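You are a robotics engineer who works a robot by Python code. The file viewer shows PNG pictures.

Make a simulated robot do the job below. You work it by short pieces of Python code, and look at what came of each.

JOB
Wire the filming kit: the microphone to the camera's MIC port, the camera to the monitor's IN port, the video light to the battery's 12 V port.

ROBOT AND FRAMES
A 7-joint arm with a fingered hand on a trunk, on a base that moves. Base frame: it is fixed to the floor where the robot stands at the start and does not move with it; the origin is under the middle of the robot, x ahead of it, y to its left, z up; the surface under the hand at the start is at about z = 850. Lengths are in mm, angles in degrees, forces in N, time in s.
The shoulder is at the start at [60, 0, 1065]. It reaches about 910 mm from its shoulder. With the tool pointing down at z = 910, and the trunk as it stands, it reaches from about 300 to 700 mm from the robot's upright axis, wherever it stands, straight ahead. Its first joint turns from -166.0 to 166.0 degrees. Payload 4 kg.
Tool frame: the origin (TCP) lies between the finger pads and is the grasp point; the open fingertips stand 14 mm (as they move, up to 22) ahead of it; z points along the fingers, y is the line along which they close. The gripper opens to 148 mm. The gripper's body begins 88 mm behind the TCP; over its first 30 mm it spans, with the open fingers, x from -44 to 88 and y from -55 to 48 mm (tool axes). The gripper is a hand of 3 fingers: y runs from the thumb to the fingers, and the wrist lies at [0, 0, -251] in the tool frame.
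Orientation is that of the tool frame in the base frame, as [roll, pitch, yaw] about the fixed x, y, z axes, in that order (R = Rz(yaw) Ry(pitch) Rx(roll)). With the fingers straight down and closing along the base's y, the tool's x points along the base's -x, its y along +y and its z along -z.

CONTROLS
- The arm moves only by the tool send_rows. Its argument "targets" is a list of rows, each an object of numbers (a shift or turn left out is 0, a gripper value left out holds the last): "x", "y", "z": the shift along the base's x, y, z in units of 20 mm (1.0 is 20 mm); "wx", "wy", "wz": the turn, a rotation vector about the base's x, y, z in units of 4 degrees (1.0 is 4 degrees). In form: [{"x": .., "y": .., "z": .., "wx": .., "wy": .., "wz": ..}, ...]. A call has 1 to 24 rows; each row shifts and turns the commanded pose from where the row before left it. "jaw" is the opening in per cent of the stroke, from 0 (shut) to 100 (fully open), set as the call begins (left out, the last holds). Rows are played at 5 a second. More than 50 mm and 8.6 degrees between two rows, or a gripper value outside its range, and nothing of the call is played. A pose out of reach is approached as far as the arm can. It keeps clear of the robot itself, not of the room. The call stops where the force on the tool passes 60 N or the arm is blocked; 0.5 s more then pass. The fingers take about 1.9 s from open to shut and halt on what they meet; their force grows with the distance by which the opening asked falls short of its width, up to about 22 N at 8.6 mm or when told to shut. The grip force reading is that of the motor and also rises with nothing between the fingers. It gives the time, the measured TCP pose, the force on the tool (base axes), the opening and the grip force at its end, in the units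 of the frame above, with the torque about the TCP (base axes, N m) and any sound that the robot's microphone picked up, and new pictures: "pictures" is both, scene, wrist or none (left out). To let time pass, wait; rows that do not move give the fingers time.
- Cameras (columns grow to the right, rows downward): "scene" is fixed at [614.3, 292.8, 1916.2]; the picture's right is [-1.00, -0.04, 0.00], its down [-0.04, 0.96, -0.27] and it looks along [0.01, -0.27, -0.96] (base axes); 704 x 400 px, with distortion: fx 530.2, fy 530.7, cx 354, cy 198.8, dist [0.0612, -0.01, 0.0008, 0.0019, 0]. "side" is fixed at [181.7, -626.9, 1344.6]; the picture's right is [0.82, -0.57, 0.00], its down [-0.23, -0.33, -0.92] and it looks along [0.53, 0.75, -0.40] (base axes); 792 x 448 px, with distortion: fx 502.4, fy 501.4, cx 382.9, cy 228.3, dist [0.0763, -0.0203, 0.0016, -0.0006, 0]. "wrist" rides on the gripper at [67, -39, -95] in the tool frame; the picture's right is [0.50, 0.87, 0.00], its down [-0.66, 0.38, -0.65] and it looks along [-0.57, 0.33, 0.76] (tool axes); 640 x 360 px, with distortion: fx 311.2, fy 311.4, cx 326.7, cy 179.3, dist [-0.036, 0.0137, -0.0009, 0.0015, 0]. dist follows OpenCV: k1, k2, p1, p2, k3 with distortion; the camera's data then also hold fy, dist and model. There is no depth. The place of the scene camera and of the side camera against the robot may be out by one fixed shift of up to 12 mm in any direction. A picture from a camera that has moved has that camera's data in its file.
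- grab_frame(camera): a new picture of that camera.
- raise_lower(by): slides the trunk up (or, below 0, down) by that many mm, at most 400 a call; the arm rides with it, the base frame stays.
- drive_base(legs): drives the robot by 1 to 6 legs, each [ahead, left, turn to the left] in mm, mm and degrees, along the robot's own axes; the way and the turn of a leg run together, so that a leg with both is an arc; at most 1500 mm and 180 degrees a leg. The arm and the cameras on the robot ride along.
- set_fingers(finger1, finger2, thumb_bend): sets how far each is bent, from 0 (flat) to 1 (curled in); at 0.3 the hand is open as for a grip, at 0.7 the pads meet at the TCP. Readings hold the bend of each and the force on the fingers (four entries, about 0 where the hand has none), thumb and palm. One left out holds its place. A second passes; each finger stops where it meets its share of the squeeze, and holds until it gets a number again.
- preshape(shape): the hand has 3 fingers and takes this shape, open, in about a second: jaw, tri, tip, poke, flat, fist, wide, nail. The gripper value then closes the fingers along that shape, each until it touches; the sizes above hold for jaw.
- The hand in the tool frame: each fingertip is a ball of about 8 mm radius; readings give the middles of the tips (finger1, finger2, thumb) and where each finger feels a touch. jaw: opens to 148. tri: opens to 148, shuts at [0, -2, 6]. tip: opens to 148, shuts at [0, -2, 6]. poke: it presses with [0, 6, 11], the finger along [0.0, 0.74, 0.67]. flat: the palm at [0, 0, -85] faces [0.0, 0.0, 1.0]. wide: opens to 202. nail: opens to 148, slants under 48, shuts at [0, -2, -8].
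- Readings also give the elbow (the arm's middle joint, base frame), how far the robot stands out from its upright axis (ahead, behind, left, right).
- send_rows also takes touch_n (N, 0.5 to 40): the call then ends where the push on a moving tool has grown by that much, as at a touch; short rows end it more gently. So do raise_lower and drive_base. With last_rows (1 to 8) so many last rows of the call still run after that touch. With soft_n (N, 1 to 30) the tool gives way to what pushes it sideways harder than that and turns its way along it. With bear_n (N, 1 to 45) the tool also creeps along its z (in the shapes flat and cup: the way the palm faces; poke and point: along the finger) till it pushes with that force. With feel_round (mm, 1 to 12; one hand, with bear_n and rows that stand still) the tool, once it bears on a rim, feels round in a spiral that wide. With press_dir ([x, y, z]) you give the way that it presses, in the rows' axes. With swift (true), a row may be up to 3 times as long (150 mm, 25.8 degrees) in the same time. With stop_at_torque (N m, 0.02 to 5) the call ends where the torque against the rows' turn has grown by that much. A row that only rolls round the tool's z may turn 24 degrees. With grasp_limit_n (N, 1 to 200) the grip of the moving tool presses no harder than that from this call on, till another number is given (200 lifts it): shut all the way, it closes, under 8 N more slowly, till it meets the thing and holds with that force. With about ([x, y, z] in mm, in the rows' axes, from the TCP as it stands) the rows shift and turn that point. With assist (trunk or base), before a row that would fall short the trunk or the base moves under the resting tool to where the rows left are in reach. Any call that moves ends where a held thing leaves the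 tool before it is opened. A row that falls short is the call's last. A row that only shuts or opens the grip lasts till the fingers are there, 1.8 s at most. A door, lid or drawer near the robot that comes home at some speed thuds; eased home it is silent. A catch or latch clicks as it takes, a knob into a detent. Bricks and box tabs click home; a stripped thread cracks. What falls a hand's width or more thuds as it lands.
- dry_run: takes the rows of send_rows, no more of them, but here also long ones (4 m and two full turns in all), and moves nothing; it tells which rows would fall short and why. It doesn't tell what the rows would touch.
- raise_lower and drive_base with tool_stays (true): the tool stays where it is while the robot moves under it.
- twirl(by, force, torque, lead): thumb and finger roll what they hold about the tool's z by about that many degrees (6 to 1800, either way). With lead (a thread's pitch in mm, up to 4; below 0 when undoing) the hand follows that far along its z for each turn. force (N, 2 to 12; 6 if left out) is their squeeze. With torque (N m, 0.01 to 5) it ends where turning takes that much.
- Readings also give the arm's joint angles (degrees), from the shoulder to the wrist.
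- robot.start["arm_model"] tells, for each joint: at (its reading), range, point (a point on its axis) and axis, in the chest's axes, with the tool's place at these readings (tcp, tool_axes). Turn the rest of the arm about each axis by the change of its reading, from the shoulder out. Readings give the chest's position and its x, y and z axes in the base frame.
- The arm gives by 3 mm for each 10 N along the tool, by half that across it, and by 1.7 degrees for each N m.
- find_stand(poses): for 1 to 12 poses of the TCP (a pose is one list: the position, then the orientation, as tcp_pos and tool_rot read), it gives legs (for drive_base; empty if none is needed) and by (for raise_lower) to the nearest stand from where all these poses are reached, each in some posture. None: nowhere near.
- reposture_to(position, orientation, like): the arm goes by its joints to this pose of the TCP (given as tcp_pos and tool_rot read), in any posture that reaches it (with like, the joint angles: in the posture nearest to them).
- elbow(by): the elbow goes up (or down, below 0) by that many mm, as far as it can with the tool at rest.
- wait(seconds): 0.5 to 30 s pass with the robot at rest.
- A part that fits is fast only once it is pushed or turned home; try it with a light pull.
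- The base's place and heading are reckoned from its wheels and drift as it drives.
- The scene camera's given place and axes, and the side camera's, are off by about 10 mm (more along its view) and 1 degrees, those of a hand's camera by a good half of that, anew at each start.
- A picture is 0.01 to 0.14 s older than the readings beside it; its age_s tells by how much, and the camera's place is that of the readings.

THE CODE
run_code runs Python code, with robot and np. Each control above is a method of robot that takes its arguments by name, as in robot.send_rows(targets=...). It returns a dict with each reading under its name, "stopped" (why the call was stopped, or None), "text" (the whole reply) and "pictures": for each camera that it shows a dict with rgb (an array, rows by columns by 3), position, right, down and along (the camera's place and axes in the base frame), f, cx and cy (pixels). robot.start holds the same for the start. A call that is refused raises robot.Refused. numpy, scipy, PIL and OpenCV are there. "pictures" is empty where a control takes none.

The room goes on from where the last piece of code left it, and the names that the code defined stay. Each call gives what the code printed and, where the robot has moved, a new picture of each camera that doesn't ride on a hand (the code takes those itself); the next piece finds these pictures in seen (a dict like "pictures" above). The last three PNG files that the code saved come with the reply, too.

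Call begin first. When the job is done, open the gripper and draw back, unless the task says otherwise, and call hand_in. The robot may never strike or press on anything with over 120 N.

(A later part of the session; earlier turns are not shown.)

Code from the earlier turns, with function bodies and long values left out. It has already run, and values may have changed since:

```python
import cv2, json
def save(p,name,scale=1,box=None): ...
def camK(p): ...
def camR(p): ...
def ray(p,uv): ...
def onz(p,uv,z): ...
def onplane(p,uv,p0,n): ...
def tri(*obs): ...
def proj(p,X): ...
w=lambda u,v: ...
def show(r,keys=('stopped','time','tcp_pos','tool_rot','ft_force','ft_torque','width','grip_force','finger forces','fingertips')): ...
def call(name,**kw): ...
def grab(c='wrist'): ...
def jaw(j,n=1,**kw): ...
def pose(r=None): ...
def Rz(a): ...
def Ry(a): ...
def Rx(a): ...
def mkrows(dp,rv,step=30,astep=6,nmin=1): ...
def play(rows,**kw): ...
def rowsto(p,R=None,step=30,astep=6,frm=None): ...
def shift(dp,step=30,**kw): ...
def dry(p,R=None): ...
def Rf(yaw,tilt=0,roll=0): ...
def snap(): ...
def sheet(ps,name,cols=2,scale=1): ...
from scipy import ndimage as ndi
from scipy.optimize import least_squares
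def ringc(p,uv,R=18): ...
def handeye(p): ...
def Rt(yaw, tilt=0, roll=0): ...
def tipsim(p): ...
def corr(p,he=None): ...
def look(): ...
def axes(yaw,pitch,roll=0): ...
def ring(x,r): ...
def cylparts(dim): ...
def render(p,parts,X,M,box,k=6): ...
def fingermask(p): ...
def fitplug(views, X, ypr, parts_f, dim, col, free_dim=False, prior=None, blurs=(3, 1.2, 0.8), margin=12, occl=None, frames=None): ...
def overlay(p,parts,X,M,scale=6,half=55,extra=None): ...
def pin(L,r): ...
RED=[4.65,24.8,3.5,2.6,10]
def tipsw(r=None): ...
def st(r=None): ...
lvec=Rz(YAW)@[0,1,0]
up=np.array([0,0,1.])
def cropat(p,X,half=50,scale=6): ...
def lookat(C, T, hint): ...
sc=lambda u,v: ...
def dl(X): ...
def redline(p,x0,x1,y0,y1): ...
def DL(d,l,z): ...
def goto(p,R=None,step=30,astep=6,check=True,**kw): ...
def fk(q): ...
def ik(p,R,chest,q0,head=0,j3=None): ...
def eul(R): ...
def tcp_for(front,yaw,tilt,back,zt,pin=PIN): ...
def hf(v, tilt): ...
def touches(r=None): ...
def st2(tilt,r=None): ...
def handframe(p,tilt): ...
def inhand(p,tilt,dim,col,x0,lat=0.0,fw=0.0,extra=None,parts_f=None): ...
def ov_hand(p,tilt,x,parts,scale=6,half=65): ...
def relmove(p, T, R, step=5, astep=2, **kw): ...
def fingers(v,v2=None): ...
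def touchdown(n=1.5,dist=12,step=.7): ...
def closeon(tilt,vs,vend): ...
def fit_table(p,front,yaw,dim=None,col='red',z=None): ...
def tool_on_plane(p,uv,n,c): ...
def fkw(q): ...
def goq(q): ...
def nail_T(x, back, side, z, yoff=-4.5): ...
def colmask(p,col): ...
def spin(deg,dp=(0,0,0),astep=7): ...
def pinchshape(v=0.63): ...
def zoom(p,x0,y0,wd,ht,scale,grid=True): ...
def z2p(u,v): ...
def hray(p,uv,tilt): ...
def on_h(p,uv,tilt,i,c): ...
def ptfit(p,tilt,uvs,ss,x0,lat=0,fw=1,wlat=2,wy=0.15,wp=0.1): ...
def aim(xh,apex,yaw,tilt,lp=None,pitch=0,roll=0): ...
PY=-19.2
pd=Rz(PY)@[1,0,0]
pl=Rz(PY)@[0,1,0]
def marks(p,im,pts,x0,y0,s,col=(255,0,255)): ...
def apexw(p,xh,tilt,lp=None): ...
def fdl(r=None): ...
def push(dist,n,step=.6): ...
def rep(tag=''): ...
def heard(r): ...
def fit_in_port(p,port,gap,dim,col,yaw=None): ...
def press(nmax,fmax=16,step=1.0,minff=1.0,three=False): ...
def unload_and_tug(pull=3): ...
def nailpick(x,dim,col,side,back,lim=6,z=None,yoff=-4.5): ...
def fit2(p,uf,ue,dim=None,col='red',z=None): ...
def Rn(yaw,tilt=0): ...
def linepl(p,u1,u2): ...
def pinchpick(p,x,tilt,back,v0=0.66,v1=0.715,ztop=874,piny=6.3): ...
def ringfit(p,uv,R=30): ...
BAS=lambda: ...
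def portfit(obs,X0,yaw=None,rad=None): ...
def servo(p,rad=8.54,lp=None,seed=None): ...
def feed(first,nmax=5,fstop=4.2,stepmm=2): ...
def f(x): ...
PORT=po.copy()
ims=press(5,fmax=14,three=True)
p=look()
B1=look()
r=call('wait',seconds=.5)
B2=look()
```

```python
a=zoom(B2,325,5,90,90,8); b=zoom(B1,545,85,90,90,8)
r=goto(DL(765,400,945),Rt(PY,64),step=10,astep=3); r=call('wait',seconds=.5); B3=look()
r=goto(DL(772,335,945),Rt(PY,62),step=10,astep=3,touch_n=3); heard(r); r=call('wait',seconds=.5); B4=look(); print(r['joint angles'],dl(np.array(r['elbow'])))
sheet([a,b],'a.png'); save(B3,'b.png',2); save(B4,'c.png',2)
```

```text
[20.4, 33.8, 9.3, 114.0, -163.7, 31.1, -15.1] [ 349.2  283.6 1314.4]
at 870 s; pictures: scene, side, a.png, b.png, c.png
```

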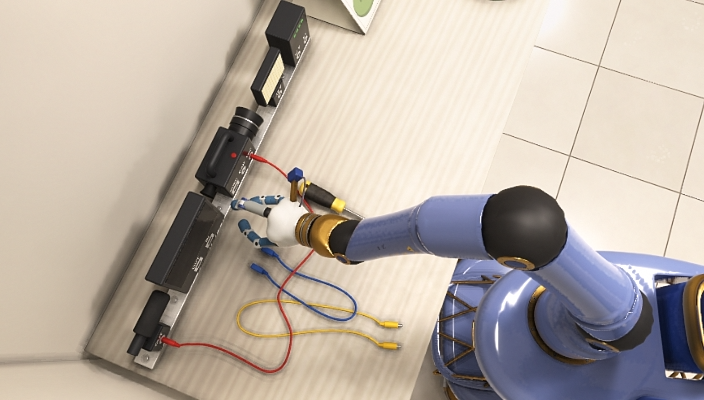

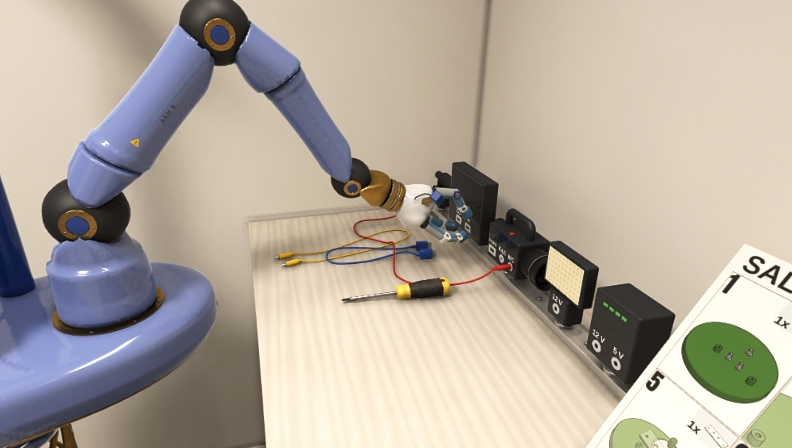

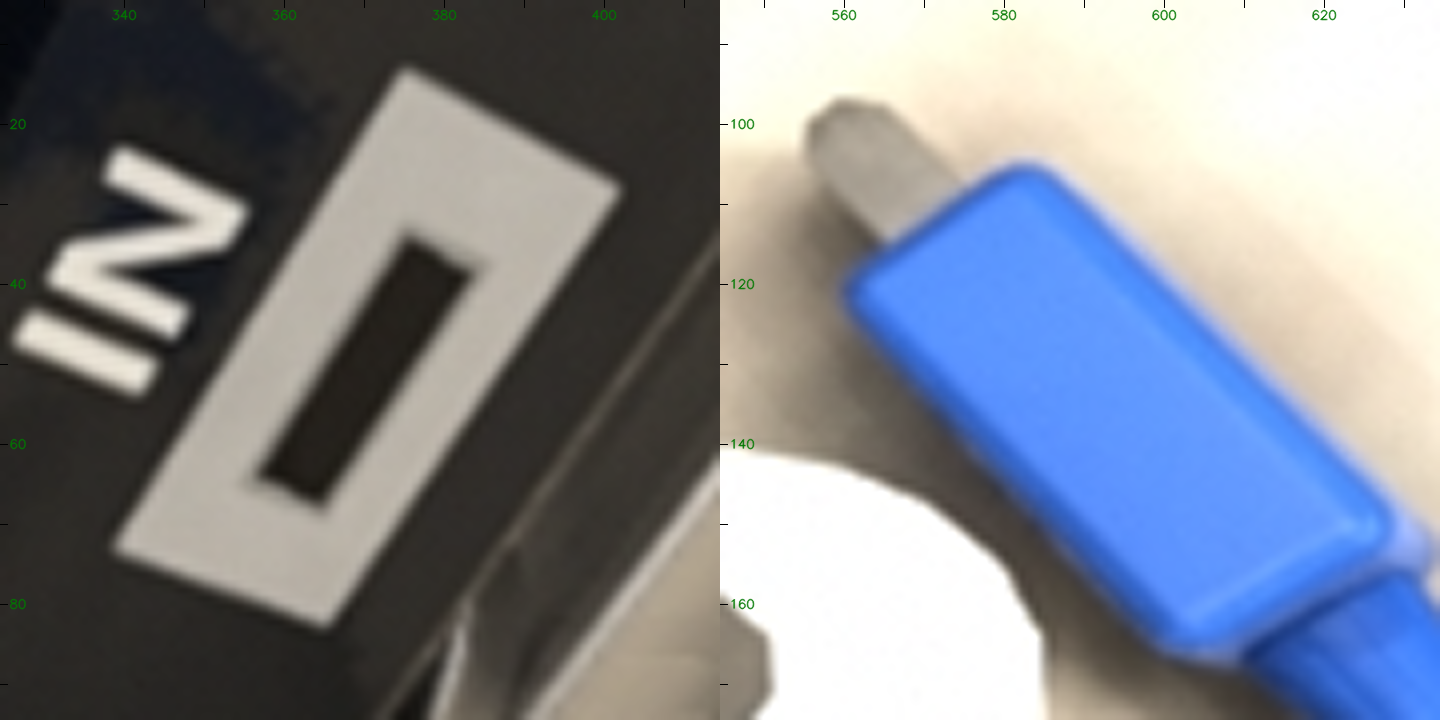

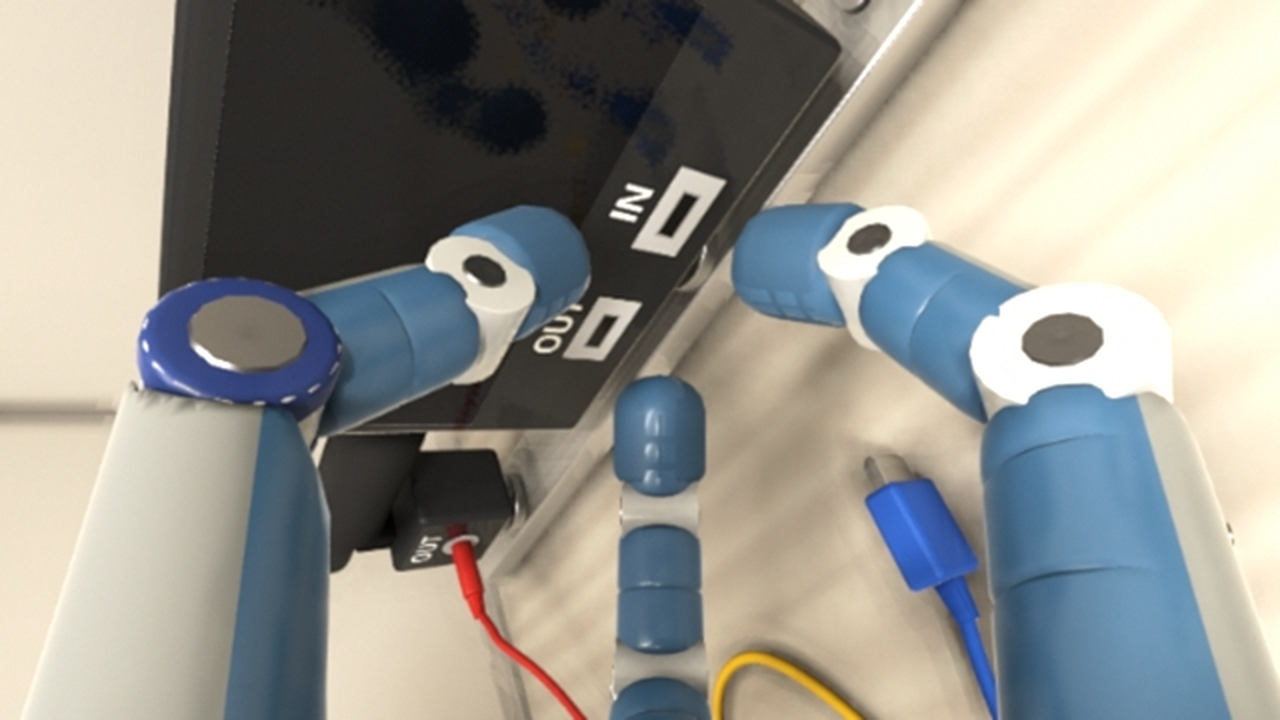

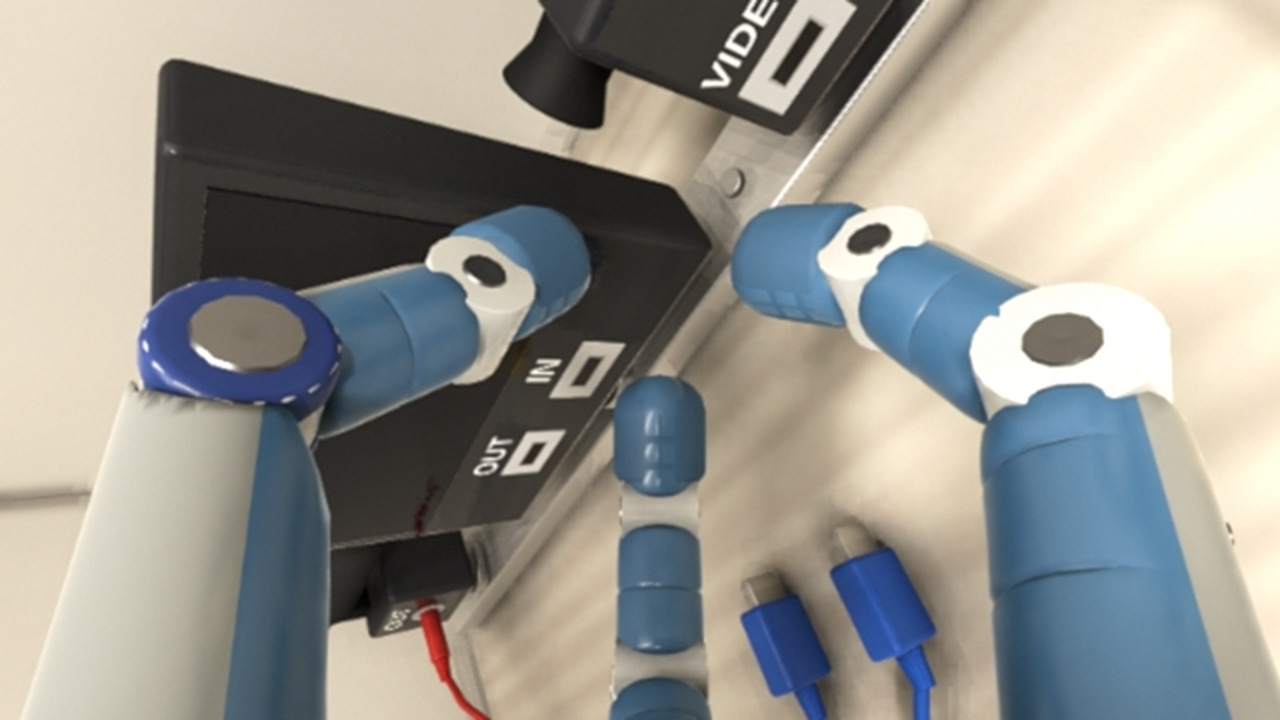

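```python
def quad(p,uv,R=50,hole=False):
    g=p['rgb'].astype(float).mean(2); u,v=int(round(uv[0])),int(round(uv[1])); k=4; x0,y0=max(u-R,0),max(v-R,0)
    c=cv2.resize(g[y0:v+R+1,x0:u+R+1],None,fx=k,fy=k,interpolation=cv2.INTER_CUBIC)
    cu,cv=(uv[0]-x0+.5)*k-.5,(uv[1]-y0+.5)*k-.5
    yy,xx=np.indices(c.shape); near=np.hypot(xx-cu,yy-cv)<12*k
    hi=np.percentile(c[near],80); lo=np.percentile(c,25)
    m0=c>(hi+lo)/2; m=ndi.binary_fill_holes(m0); m=ndi.binary_opening(m,iterations=k)
    L,n=ndi.label(m); l=np.bincount(L[near&m]).argmax(); mm=(L==l)
    out=[]
    for q in (mm,mm&~m0):
        ct=max(cv2.findContours(q.astype(np.uint8),cv2.RETR_EXTERNAL,cv2.CHAIN_APPROX_NONE)[0],key=len)[:,0]
        out.append(((ct+.5)/k-.5+[x0,y0])[::3])
    return out
def rectfit(obs,X0,size=None,yaw=None,which=0,s0=(14,9)):
    rays=[(p['position'],np.array([ray(p,u)[1] for u in c[which]])) for p,c in obs]
    def f(x):
        n=Rz(x[3])@[1,0,0]; l_=Rz(x[3])@[0,1,0]; out=[]
        for o,D in rays:
            Q=o+D*(((x[:3]-o)@n)/(D@n))[:,None]-x[:3]; sc=np.linalg.norm(X0-o)/np.linalg.norm(x[:3]-o)
            out.append(np.maximum(abs(Q@l_)-x[4],abs(Q[:,2])-x[5])/np.sqrt(len(D))*10*sc)
        return np.r_[np.concatenate(out),0 if yaw is None else (x[3]-yaw)*2,[0,0] if size is None else (x[4:6]-size)*30,(x[:3]-X0)*.02]
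    Xi=np.mean([onplane(p,c[0].mean(0),X0,pd) for p,c in obs],0)
    s=least_squares(f,np.r_[Xi,PY,s0 if size is None else size],loss='soft_l1'); return s.x,np.sqrt(np.sum(s.fun**2)/len(obs))/10
uvs=[(B1,w(756,71)),(B2,w(741,101)),(B3,w(678,215)),(B4,w(587,370))]
X0=tri(*uvs); print(X0)
X0=X0[0] if isinstance(X0,tuple) else X0
obs=[(p,quad(p,uv)) for p,uv in uvs]
xo,e=rectfit(obs,X0); print(xo,e,dl(xo[:3]))
xi,e=rectfit(obs,X0,which=1,s0=(7,3)); print(xi,e)
r=goto(DL(690,400,945),Rt(PY,30),step=12,astep=4); r=call('wait',seconds=.5); B5=look(); print(r['joint angles'],dl(np.array(r['elbow'])))
save(B5,'a.png',2)
```

```text
(array([917.9, 107.4, 900.1]), array([1. , 0.6, 0.5, 1.1]))
[917.6 107.8 900.6 -18.   14.5   8.6] 0.8630359074248686 [829.  408.  900.6]
[917.6 108.1 900.4 -17.1   7.5   2.9] 0.8818335456950267
[-35.1, 35.1, -52.7, 105.0, -133.6, -28.3, -22.4] [ 280.2  438.4 1313.9]
at 872 s; pictures: scene, side, a.png
```

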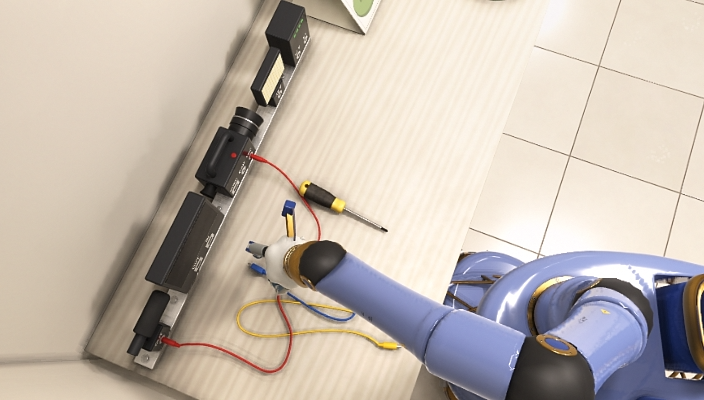

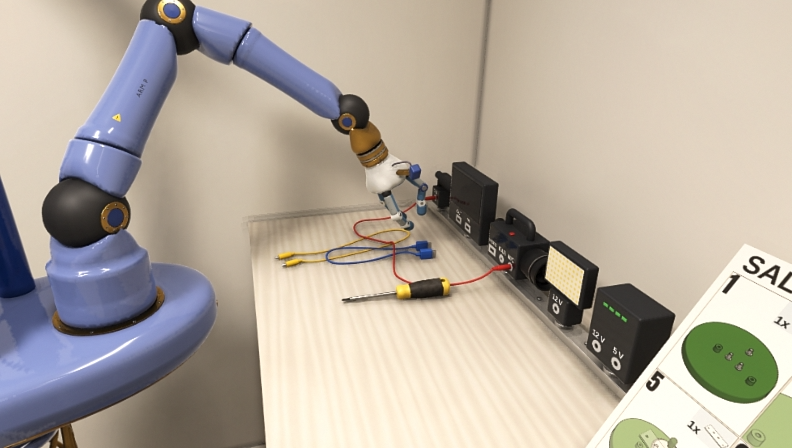

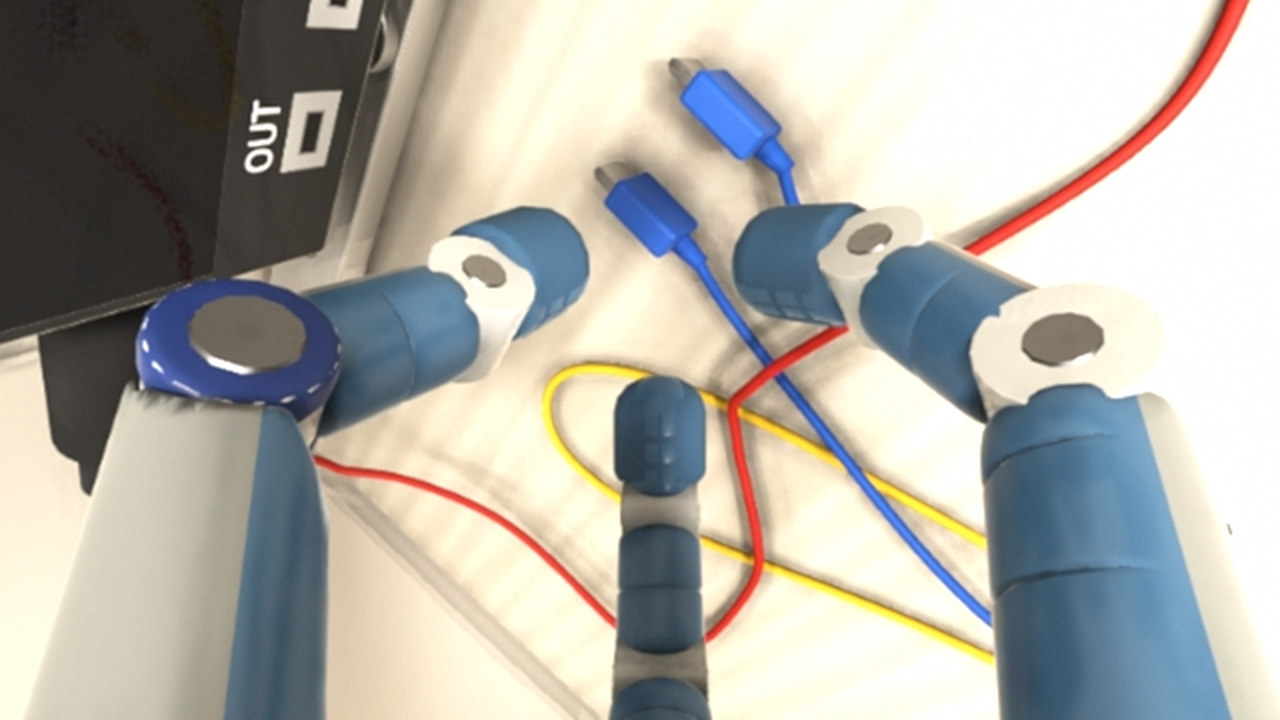

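```python
INP=xo[:3].copy(); FR=xo[4:6].copy()
def bright(im,g=3.5): return np.clip(im.astype(float)*g,0,255).astype(np.uint8)
sheet([bright(zoom(B2,340,20,60,60,10,False)),bright(zoom(B4,370,0,60,60,10,False)),zoom(B3,420,220,75,75,8,False),zoom(B4,365,255,120,120,5,False),zoom(B5,325,20,75,75,8,False),zoom(B5,285,70,75,75,8,False)],'a.png',3)
```

```text
Traceback (most recent call last):
  File "code121", line 3, in <module>
    sheet([bright(zoom(B2,340,20,60,60,10,False)),bright(zoom(B4,370,0,60,60,10,False)),zoom(B3,420,220,75,75,8,False),zoom(B4,365,255,120,120,5,False),zoom(B5,325,20,75,75,8,False),zoom(B5,285,70,75,75,8,False)],'a.png',3)
    ~~~~~^^^^^^^^^^^^^^^^^^^^^^^^^^^^^^^^^^^^^^^^^^^^^^^^^^^^^^^^^^^^^^^^^^^^^^^^^^^^^^^^^^^^^^^^^^^^^^^^^^^^^^^^^^^^^^^^^^^^^^^^^^^^^^^^^^^^^^^^^^^^^^^^^^^^^^^^^^^^^^^^^^^^^^^^^^^^^^^^^^^^^^^^^^^^^^^^^^^^^^^^^^^^^^^^^^^^^^
  File "code5", line 12, in sheet
    save(np.vstack([np.hstack(ims[i:i+cols]) for i in range(0,len(ims),cols)]),name,scale)
                    ~~~~~~~~~^^^^^^^^^^^^^^^
ValueError: all the input array dimensions except for the concatenation axis must match exactly, but along dimension 0, the array at index 0 has size 525 and the array at index 1 has size 600
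at 872 s; pictures: none, as the robot has not moved
```

```python
sheet([bright(zoom(B2,340,20,60,60,10,False)),bright(zoom(B4,370,0,60,60,10,False)),zoom(B3,420,220,75,75,8,False),zoom(B4,360,240,120,120,5,False),zoom(B5,325,20,75,75,8,False),zoom(B5,285,70,75,75,8,False)],'a.png',3)
```

```text
at 872 s; pictures: a.png
```

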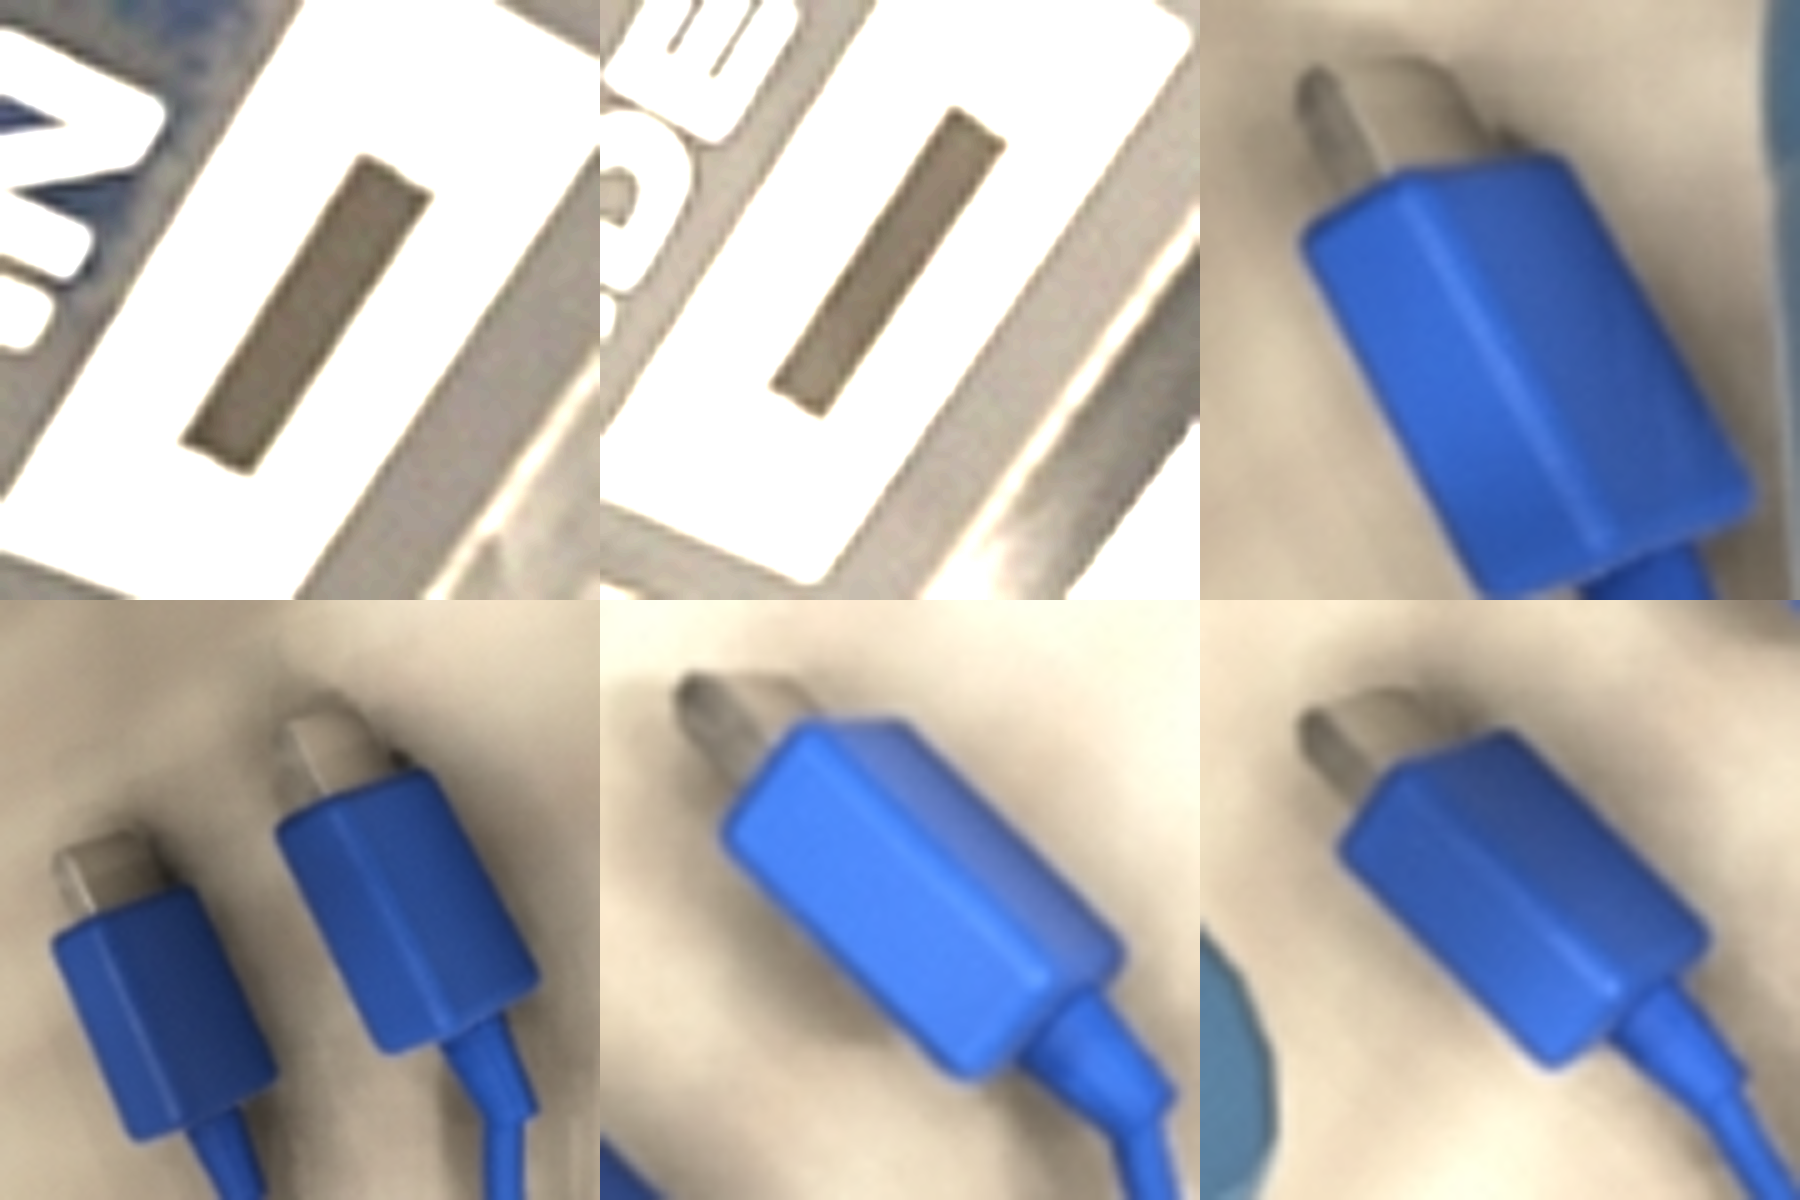

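```python
_colmask0=colmask
def colmask(p,col):
    if col!='blue': return _colmask0(p,col)
    c=p['rgb'].astype(np.float32); R,G,B=c[...,0],c[...,1],c[...,2]
    v=B-R; core=((B-G)/(B+10)>0.38)&(v>50)
    hi=ndi.grey_dilation(np.where(ndi.binary_erosion(core),v,0),size=(7,7)); hi=np.where(hi>50,hi,140)
    return np.clip((v+25)/(hi*0.85+25),0,1)*(v>-15)
def blueoccl(p):
    c=p['rgb'].astype(np.float32); R,G,B=c[...,0],c[...,1],c[...,2]
    f=(B>R+8)&((B-G)/(B+10)<0.36); f=ndi.binary_opening(f,iterations=2)
    return ndi.binary_dilation(f,iterations=2)
_S=np.array([[np.cos(a)*np.cos(b),np.sin(a)*np.cos(b),np.sin(b)] for a in np.radians([0,30,60,90]) for b in np.radians([0,30,60,90])])
def rbox(x0,x1,hw,hh,r):
    c=np.array([(x0+x1)/2,0,0]); h=np.array([(x1-x0)/2,hw,hh])-r
    return np.vstack([c+(h+r*_S)*s for s in [np.array([i,j,k]) for i in (-1,1) for j in (-1,1) for k in (-1,1)]])
def boxparts(dim):
    hw,hh,Lb,r1,r2,Lr=dim[:6]
    return [rbox(-Lb,0,hw,hh,1.5),np.r_[ring(-Lb,r1),ring(-Lb-Lr,r2)]]
def tongue(): return [rbox(0,LT,7,2.3,.8)]
LT=9.5; BLUE=[10,5.5,26,3.8,2.9,10]
fa=onz(B5,w(702,86),860); ea=onz(B5,w(785,167),860); fb=onz(B5,w(630,188),860); eb=onz(B5,w(698,261),860)
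ya=np.degrees(np.arctan2(*(fa-ea)[1::-1])); yb=np.degrees(np.arctan2(*(fb-eb)[1::-1])); print(fa,ya,fb,yb)
xA,s=fitplug([B5,B4],fa,[ya,0,90],boxparts,BLUE,'blue',free_dim=True,occl=blueoccl,prior=lambda x:np.array([x[4]*1.]))
xB,s=fitplug([B5,B4,B3],fb,[yb,0,90],boxparts,BLUE,'blue',free_dim=True,occl=blueoccl,prior=lambda x:np.array([x[4]*1.]))
print(xA,dl(xA[:3]),xB,dl(xB[:3]))
sheet([overlay(p_,boxparts(x_[5:])+tongue(),x_[:3],axes(x_[3],x_[4],90),5,60) for p_,x_ in [(B5,xA),(B4,xA),(B1,xA),(B5,xB),(B4,xB),(B3,xB)]],'a.png',3)
```

```text
[819.1 111.8 860. ] -24.087977207998637 [834.7 147.6 860. ] -26.42777729804497
[819.8 110.7 859.8 -26.2  -0.5  10.1   5.2  25.4   3.8   2.4  13. ] [735.8 378.  859.8] [838.  147.4 858.6 -27.9  -0.3  10.7   4.9  25.6   3.7   1.2  23.5] [740.7 418.7 858.6]
at 872 s; pictures: a.png
```

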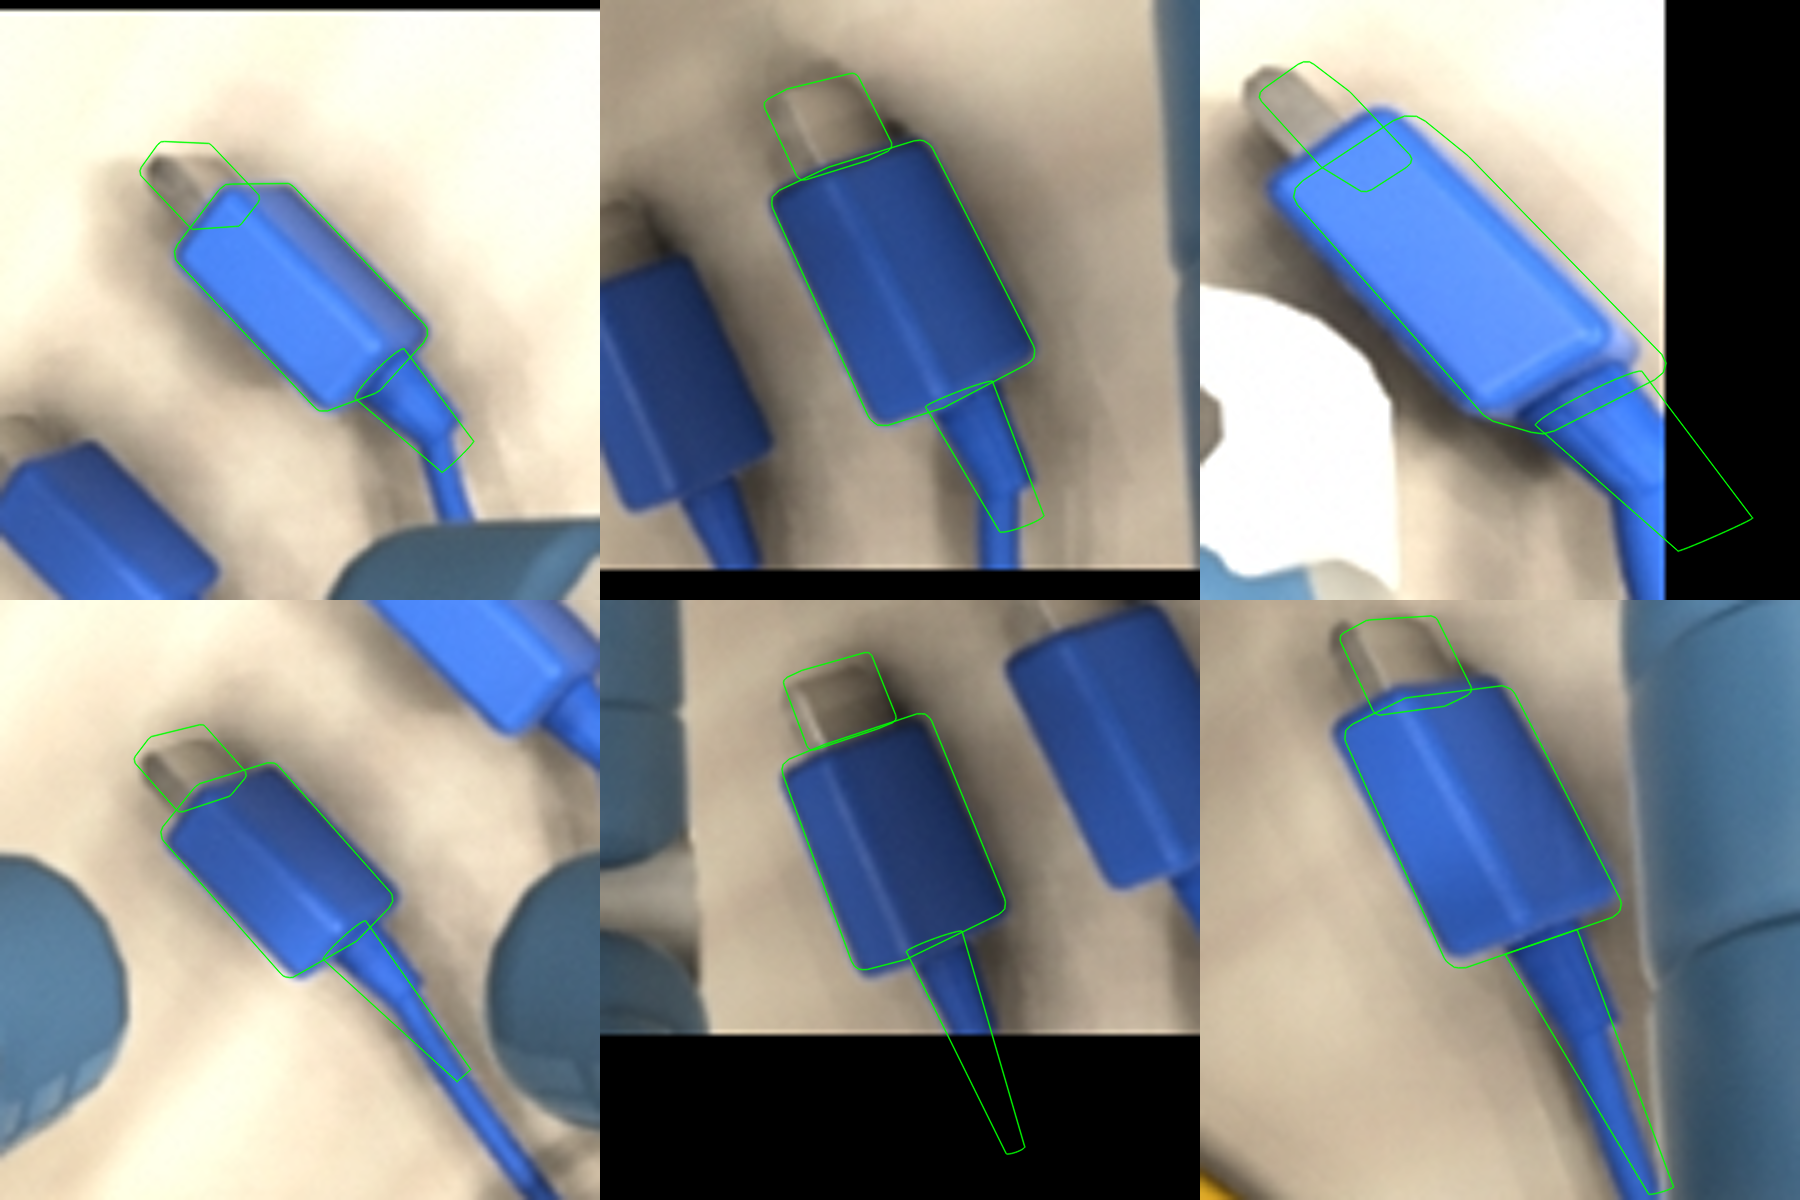

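```python
BLUE=[10.1,5.25,25.5,3.7,2.7,10]; LT=9
r=goto(DL(640,400,1020),Rt(PY,30),step=20)
dv=-170*lvec; r=call('drive_base',legs=[[float(dv[0]),float(dv[1]),0]]); print(r['stopped'],r['robot x, y, heading'],r['joint angles'],dl(np.array(r['tcp_pos'])))
q0=np.array(r['joint angles'])
q1=ik(DL(640,330,1020),Rt(PY,30),np.array(r['chest position']),np.array([0,30,20,90,-45,45,-125.])); print(q1)
```

```text
None [103.8, 62.0, 0.3] [-55.4, 26.8, -72.6, 110.2, -143.8, -34.9, -14.4] [ 640.   230.9 1018.8]
(array([   7.2,   18.6,   21.5,  101.6,  -35.2,   39.5, -125.8]), np.float64(0.00011338747891124374), array([ 305.8,   55.8, 1361.2]))
at 876 s; pictures: scene, side
```

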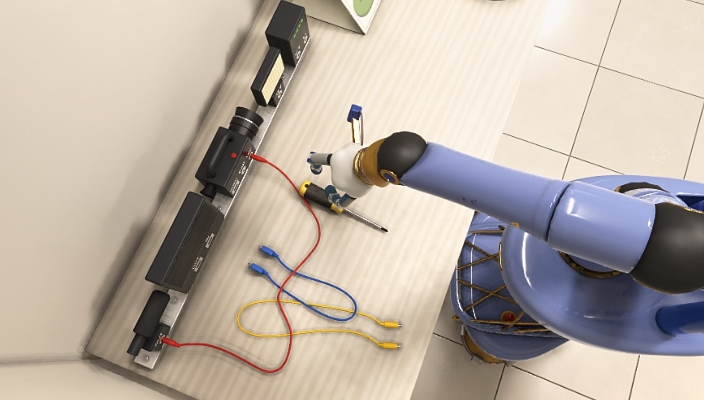

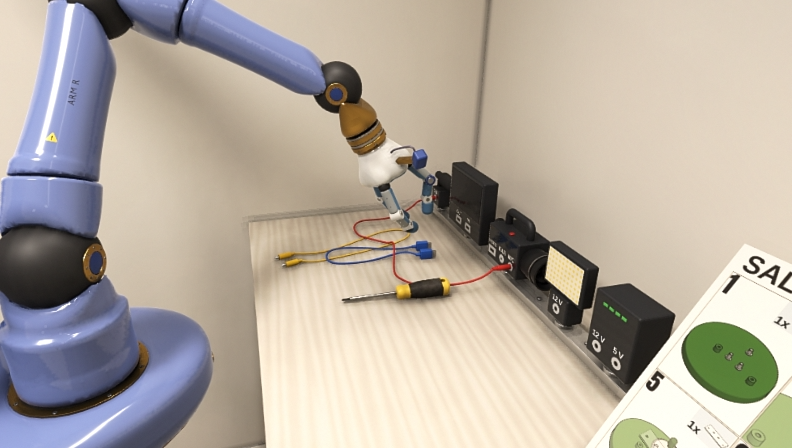

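```python
q1=q1[0]
for s in np.linspace(0,1,9):
    p_,R_,pts=fkw(q0+(q1-q0)*s); print(round(s,2),dl(p_),'elbow',dl(pts[3]))
```

```text
0.0 [ 639.8  230.3 1019.5] elbow [ 210.6  259.4 1348.7]
0.12 [ 675.5  275.4 1018.9] elbow [ 227.6  249.8 1348.5]
0.25 [ 704.8  304.8 1027. ] elbow [ 242.   238.4 1348.8]
0.38 [ 726.   318.1 1037.4] elbow [ 253.5  225.7 1349.6]
0.5 [ 736.9  319.2 1044.2] elbow [ 262.3  212.  1350.9]
0.62 [ 734.8  314.3 1044. ] elbow [ 268.1  197.8 1352.8]
0.75 [ 718.   311.2 1037. ] elbow [ 271.2  183.4 1355.1]
0.88 [ 685.8  316.2 1027. ] elbow [ 271.6  169.2 1358. ]
1.0 [ 638.8  332.8 1020. ] elbow [ 269.3  155.6 1361.2]
at 876 s; pictures: none, as the robot has not moved
```

```python
for s in (.33,.66,1): r=goq(q0+(q1-q0)*s)
r=pinchshape(0.58); TILT=30; st2(30)
T,R=tcp_for(xA[:3],xA[3],30,13,905,np.array([0,10,5.7]))
r=goto(T+[0,0,40],R,step=20); r=goto(T,R,step=10); r=call('wait',seconds=.5); p=look(); print(r['joint angles']); st2(30)
def fit_box(p,x,roll,z):
    x_,_=fitplug([p],[x[0],x[1],z],[x[3],0,roll],boxparts,BLUE,'blue',occl=blueoccl,prior=lambda x:np.array([(x[2]-z)*5,x[4]*1.]),blurs=(5,3,1.2,.8),margin=20); return x_
xA1=fit_box(p,xA,90,860.3); print(xA1,xA1[:3]-xA[:3]); save(p,'a.png',2); save(overlay(p,boxparts(BLUE)+tongue(),xA1[:3],axes(xA1[3],xA1[4],90),5,80),'b.png')
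```

```text
None [-34.1, 24.1, -40.9, 107.3, -108.9, -10.1, -50.4] [782.5, 56.2, 1033.4]
None [-15.8, 21.5, -12.4, 104.7, -73.0, 13.7, -86.6] [792.9, 52.5, 1043.0]
None [4.6, 18.3, 18.6, 101.8, -34.7, 39.1, -125.8] [711.5, 102.0, 1019.7]
z 1019.5 F [0.04, -0.01, -0.04] ff [0.1, 0.1] tips [-10.8 -28.4 -13.1] [-10.4  27.5 -12.6]  
[-2.8, 44.3, 13.3, 80.2, -44.4, 39.7, -112.1]
z 905.6 F [0.2, -0.18, 0.22] ff [0.1, 0.1] tips [-10.9 -26.9 -12.9] [-10.4  27.5 -12.6]  
[820.8 111.6 860.3 -25.2  -0.5] [1.1 0.9 0.5]
at 890 s; pictures: scene, side, a.png, b.png
```

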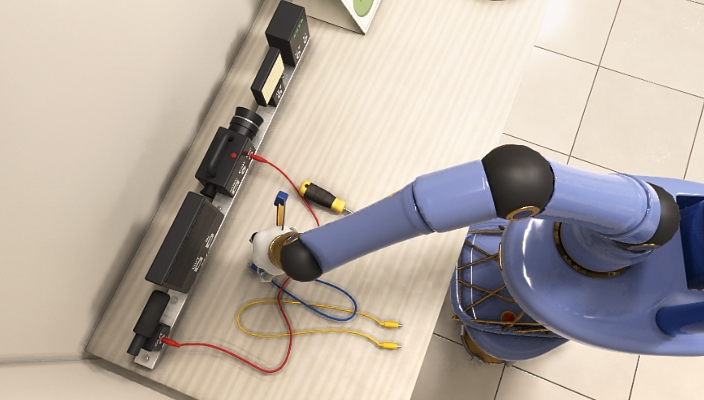

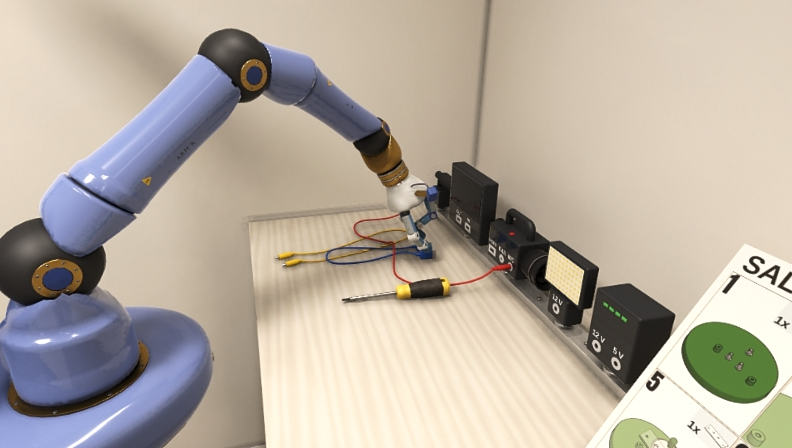

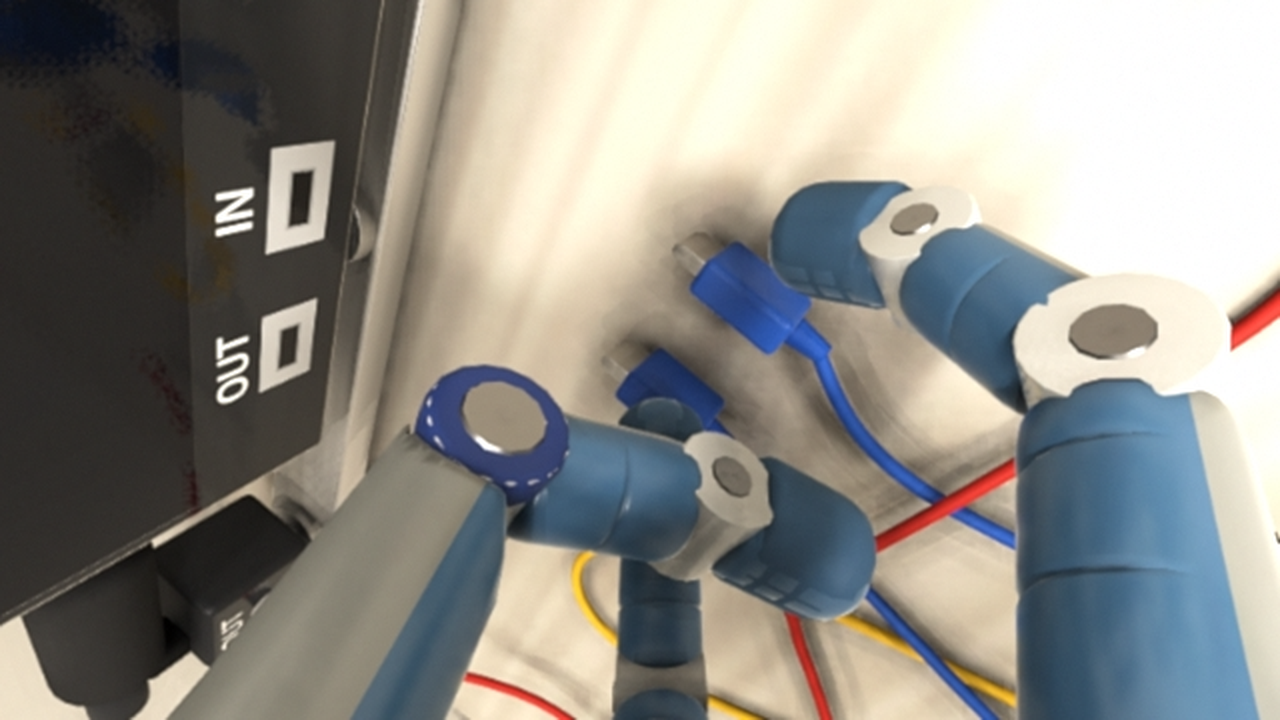

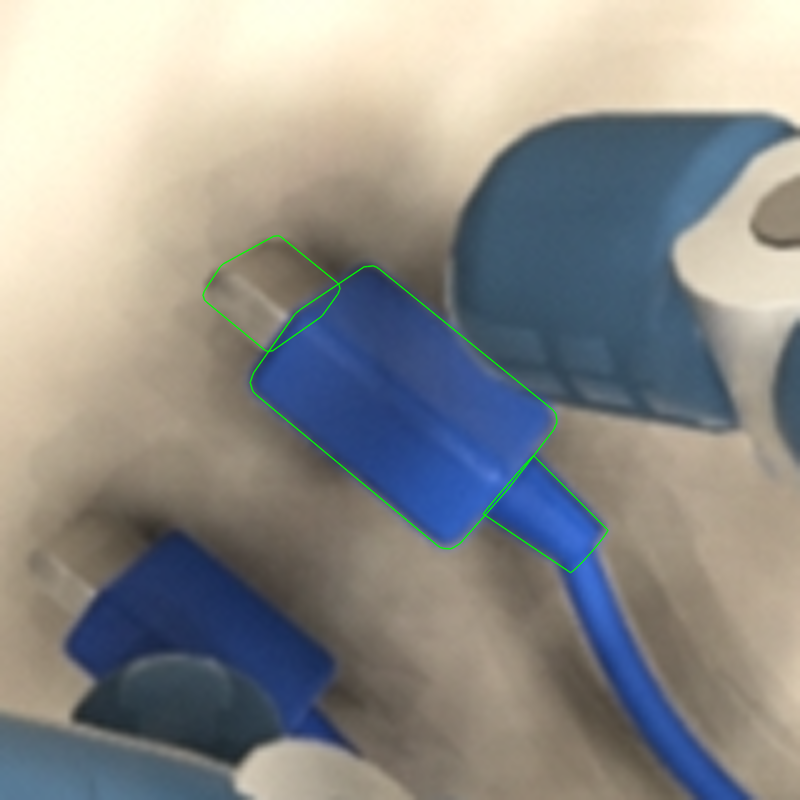

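```python
def tipover(p,x,sgn,ball):
    # sgn -1: tip to the right, with finger 2; +1: to the left, with finger 1
    M=axes(x[3],0); a,l_=M[:,0],M[:,1]; R=Rt(x[3],30)
    C=x[:3]-14*a-sgn*16.5*l_; C[2]=871
    T=C-M@ball
    r=relmove(p,T+[0,0,16],R); r=shift([0,0,-16],step=3,touch_n=1.5); heard(r); ims=[grab()]
    r=play(mkrows(sgn*3*l_,[0,0,0],1.5)+mkrows(sgn*6*l_+2*up,[0,0,0],1.2)+mkrows(sgn*7*l_+.5*up,[0,0,0],1.4)); r=call('wait',seconds=1); heard(r); st2(30); ims.append(grab())
    r=shift(24*up,step=4); r=call('wait',seconds=.5); q=look(); ims.append(q)
    sheet([zoom(i,240,60,220,180,3) for i in ims],'a.png',3); return q
p=tipover(p,xA1,-1,np.array([-10.5,27.5,-12.6]))
```

```text
z 886.5 F [0.11, 0.14, -0.07] ff [0.1, 0.0] tips [-10.9 -26.9 -12.9] [-10.4  27.5 -12.6]
at 899 s; pictures: scene, side, a.png
```

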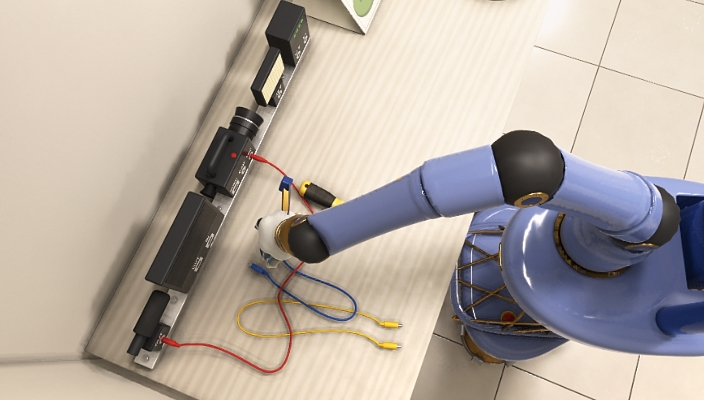

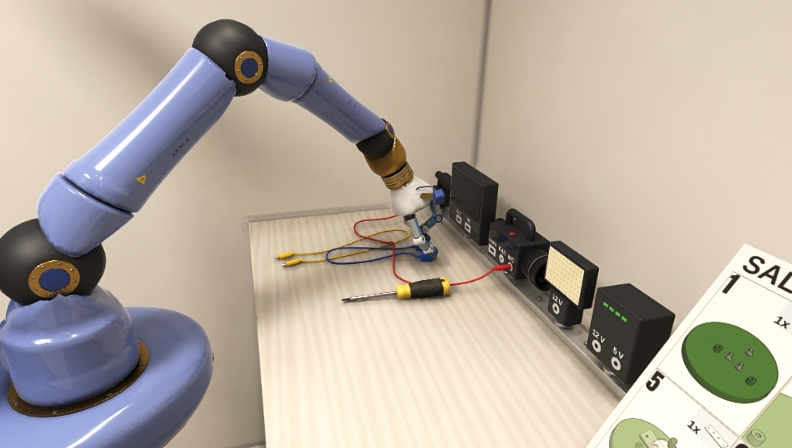

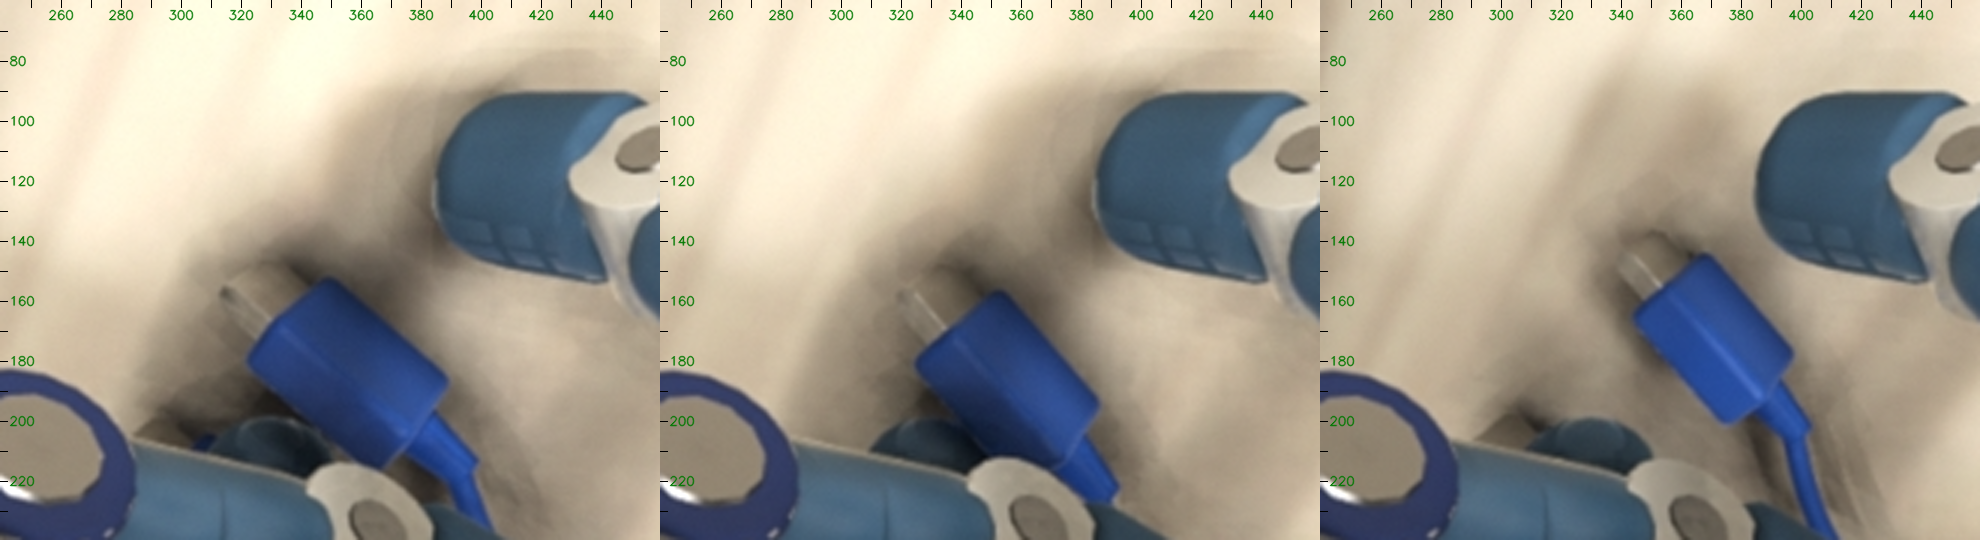

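```python
f=onz(p,(353,154),860.3); e=onz(p,(398,205),860.3)
xA1=fit_box(p,np.r_[f,np.degrees(np.arctan2(*(f-e)[1::-1]))],90,860.3); print(xA1,dl(xA1[:3]))
save(overlay(p,boxparts(BLUE)+tongue(),xA1[:3],axes(xA1[3],xA1[4],90),5,80),'b.png')
def rollover(p,x,sgn,ball,hy=None):
    M=axes(x[3],0); a,l_=M[:,0],M[:,1]; hy=x[3] if hy is None else hy; R=Rt(hy,30)
    C=x[:3]-13*a+sgn*1.5*l_; C[2]=883
    T=C-axes(hy,0)@ball
    r=relmove(p,T,R); r=touchdown(1.2,9.6,.5); heard(r); st2(30); r=shift([0,0,-.4]); r=call('wait',seconds=.5); st2(30); ims=[grab()]
    for dy,dz in [(5,.3),(5,0),(5,-1.2),(4,-2),(3,-2.2)]:
        r=call('send_rows',targets=mkrows(sgn*dy*l_+dz*up,[0,0,0],1.3)+[{}]*2,touch_n=5); heard(r); st2(30); ims.append(grab())
        if r['stopped']: break
    return ims
ims=rollover(p,xA1,-1,np.array([-10.5,27.5,-12.6]),-30)
sheet([zoom(i,240,100,220,180,3) for i in ims],'a.png',3)
```

```text
[813.6  99.8 860.4 -34.   -0.9] [733.6 365.6 860.4]
  stopped: stopped in row 3: the force on the tool changed by as much as was aske
z 895.3 F [0.4, -0.5, 0.8] ff [0.0, 0.7] tips [-10.9 -26.9 -12.9] [-11.2  28.1 -13.2] touch - [ -9.5  25.8 -23.1] - stopped in row 3: the force on the tool  
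z 894.7 F [-0.03, -0.13, 1.47] ff [0.1, 0.5] tips [-10.9 -26.9 -12.9] [-11.4  29.3 -12.3] touch - [ -9.6  27.3 -22.9] -  
z 894.8 F [0.28, 0.23, -0.26] ff [0.0, 0.1] tips [-10.9 -26.9 -12.9] [-11.2  27.5 -12.9]  
z 895.9 F [-0.23, 0.14, 0.16] ff [0.0, 0.0] tips [-10.9 -26.9 -12.9] [-11.2  27.6 -13.8]  
z 892.8 F [0.09, -0.32, -0.15] ff [0.0, 0.1] tips [-10.9 -26.9 -12.9] [-11.2  27.6 -13.8]  
z 890.8 F [0.03, 0.29, 0.31] ff [0.0, 0.1] tips [-10.9 -26.9 -12.9] [-11.2  27.6 -13.8]  
z 888.0 F [-0.06, -0.04, 0.07] ff [0.1, 0.1] tips [-10.9 -26.9 -12.9] [-11.2  27.6 -13.8]
at 910 s; pictures: scene, side, b.png, a.png
```

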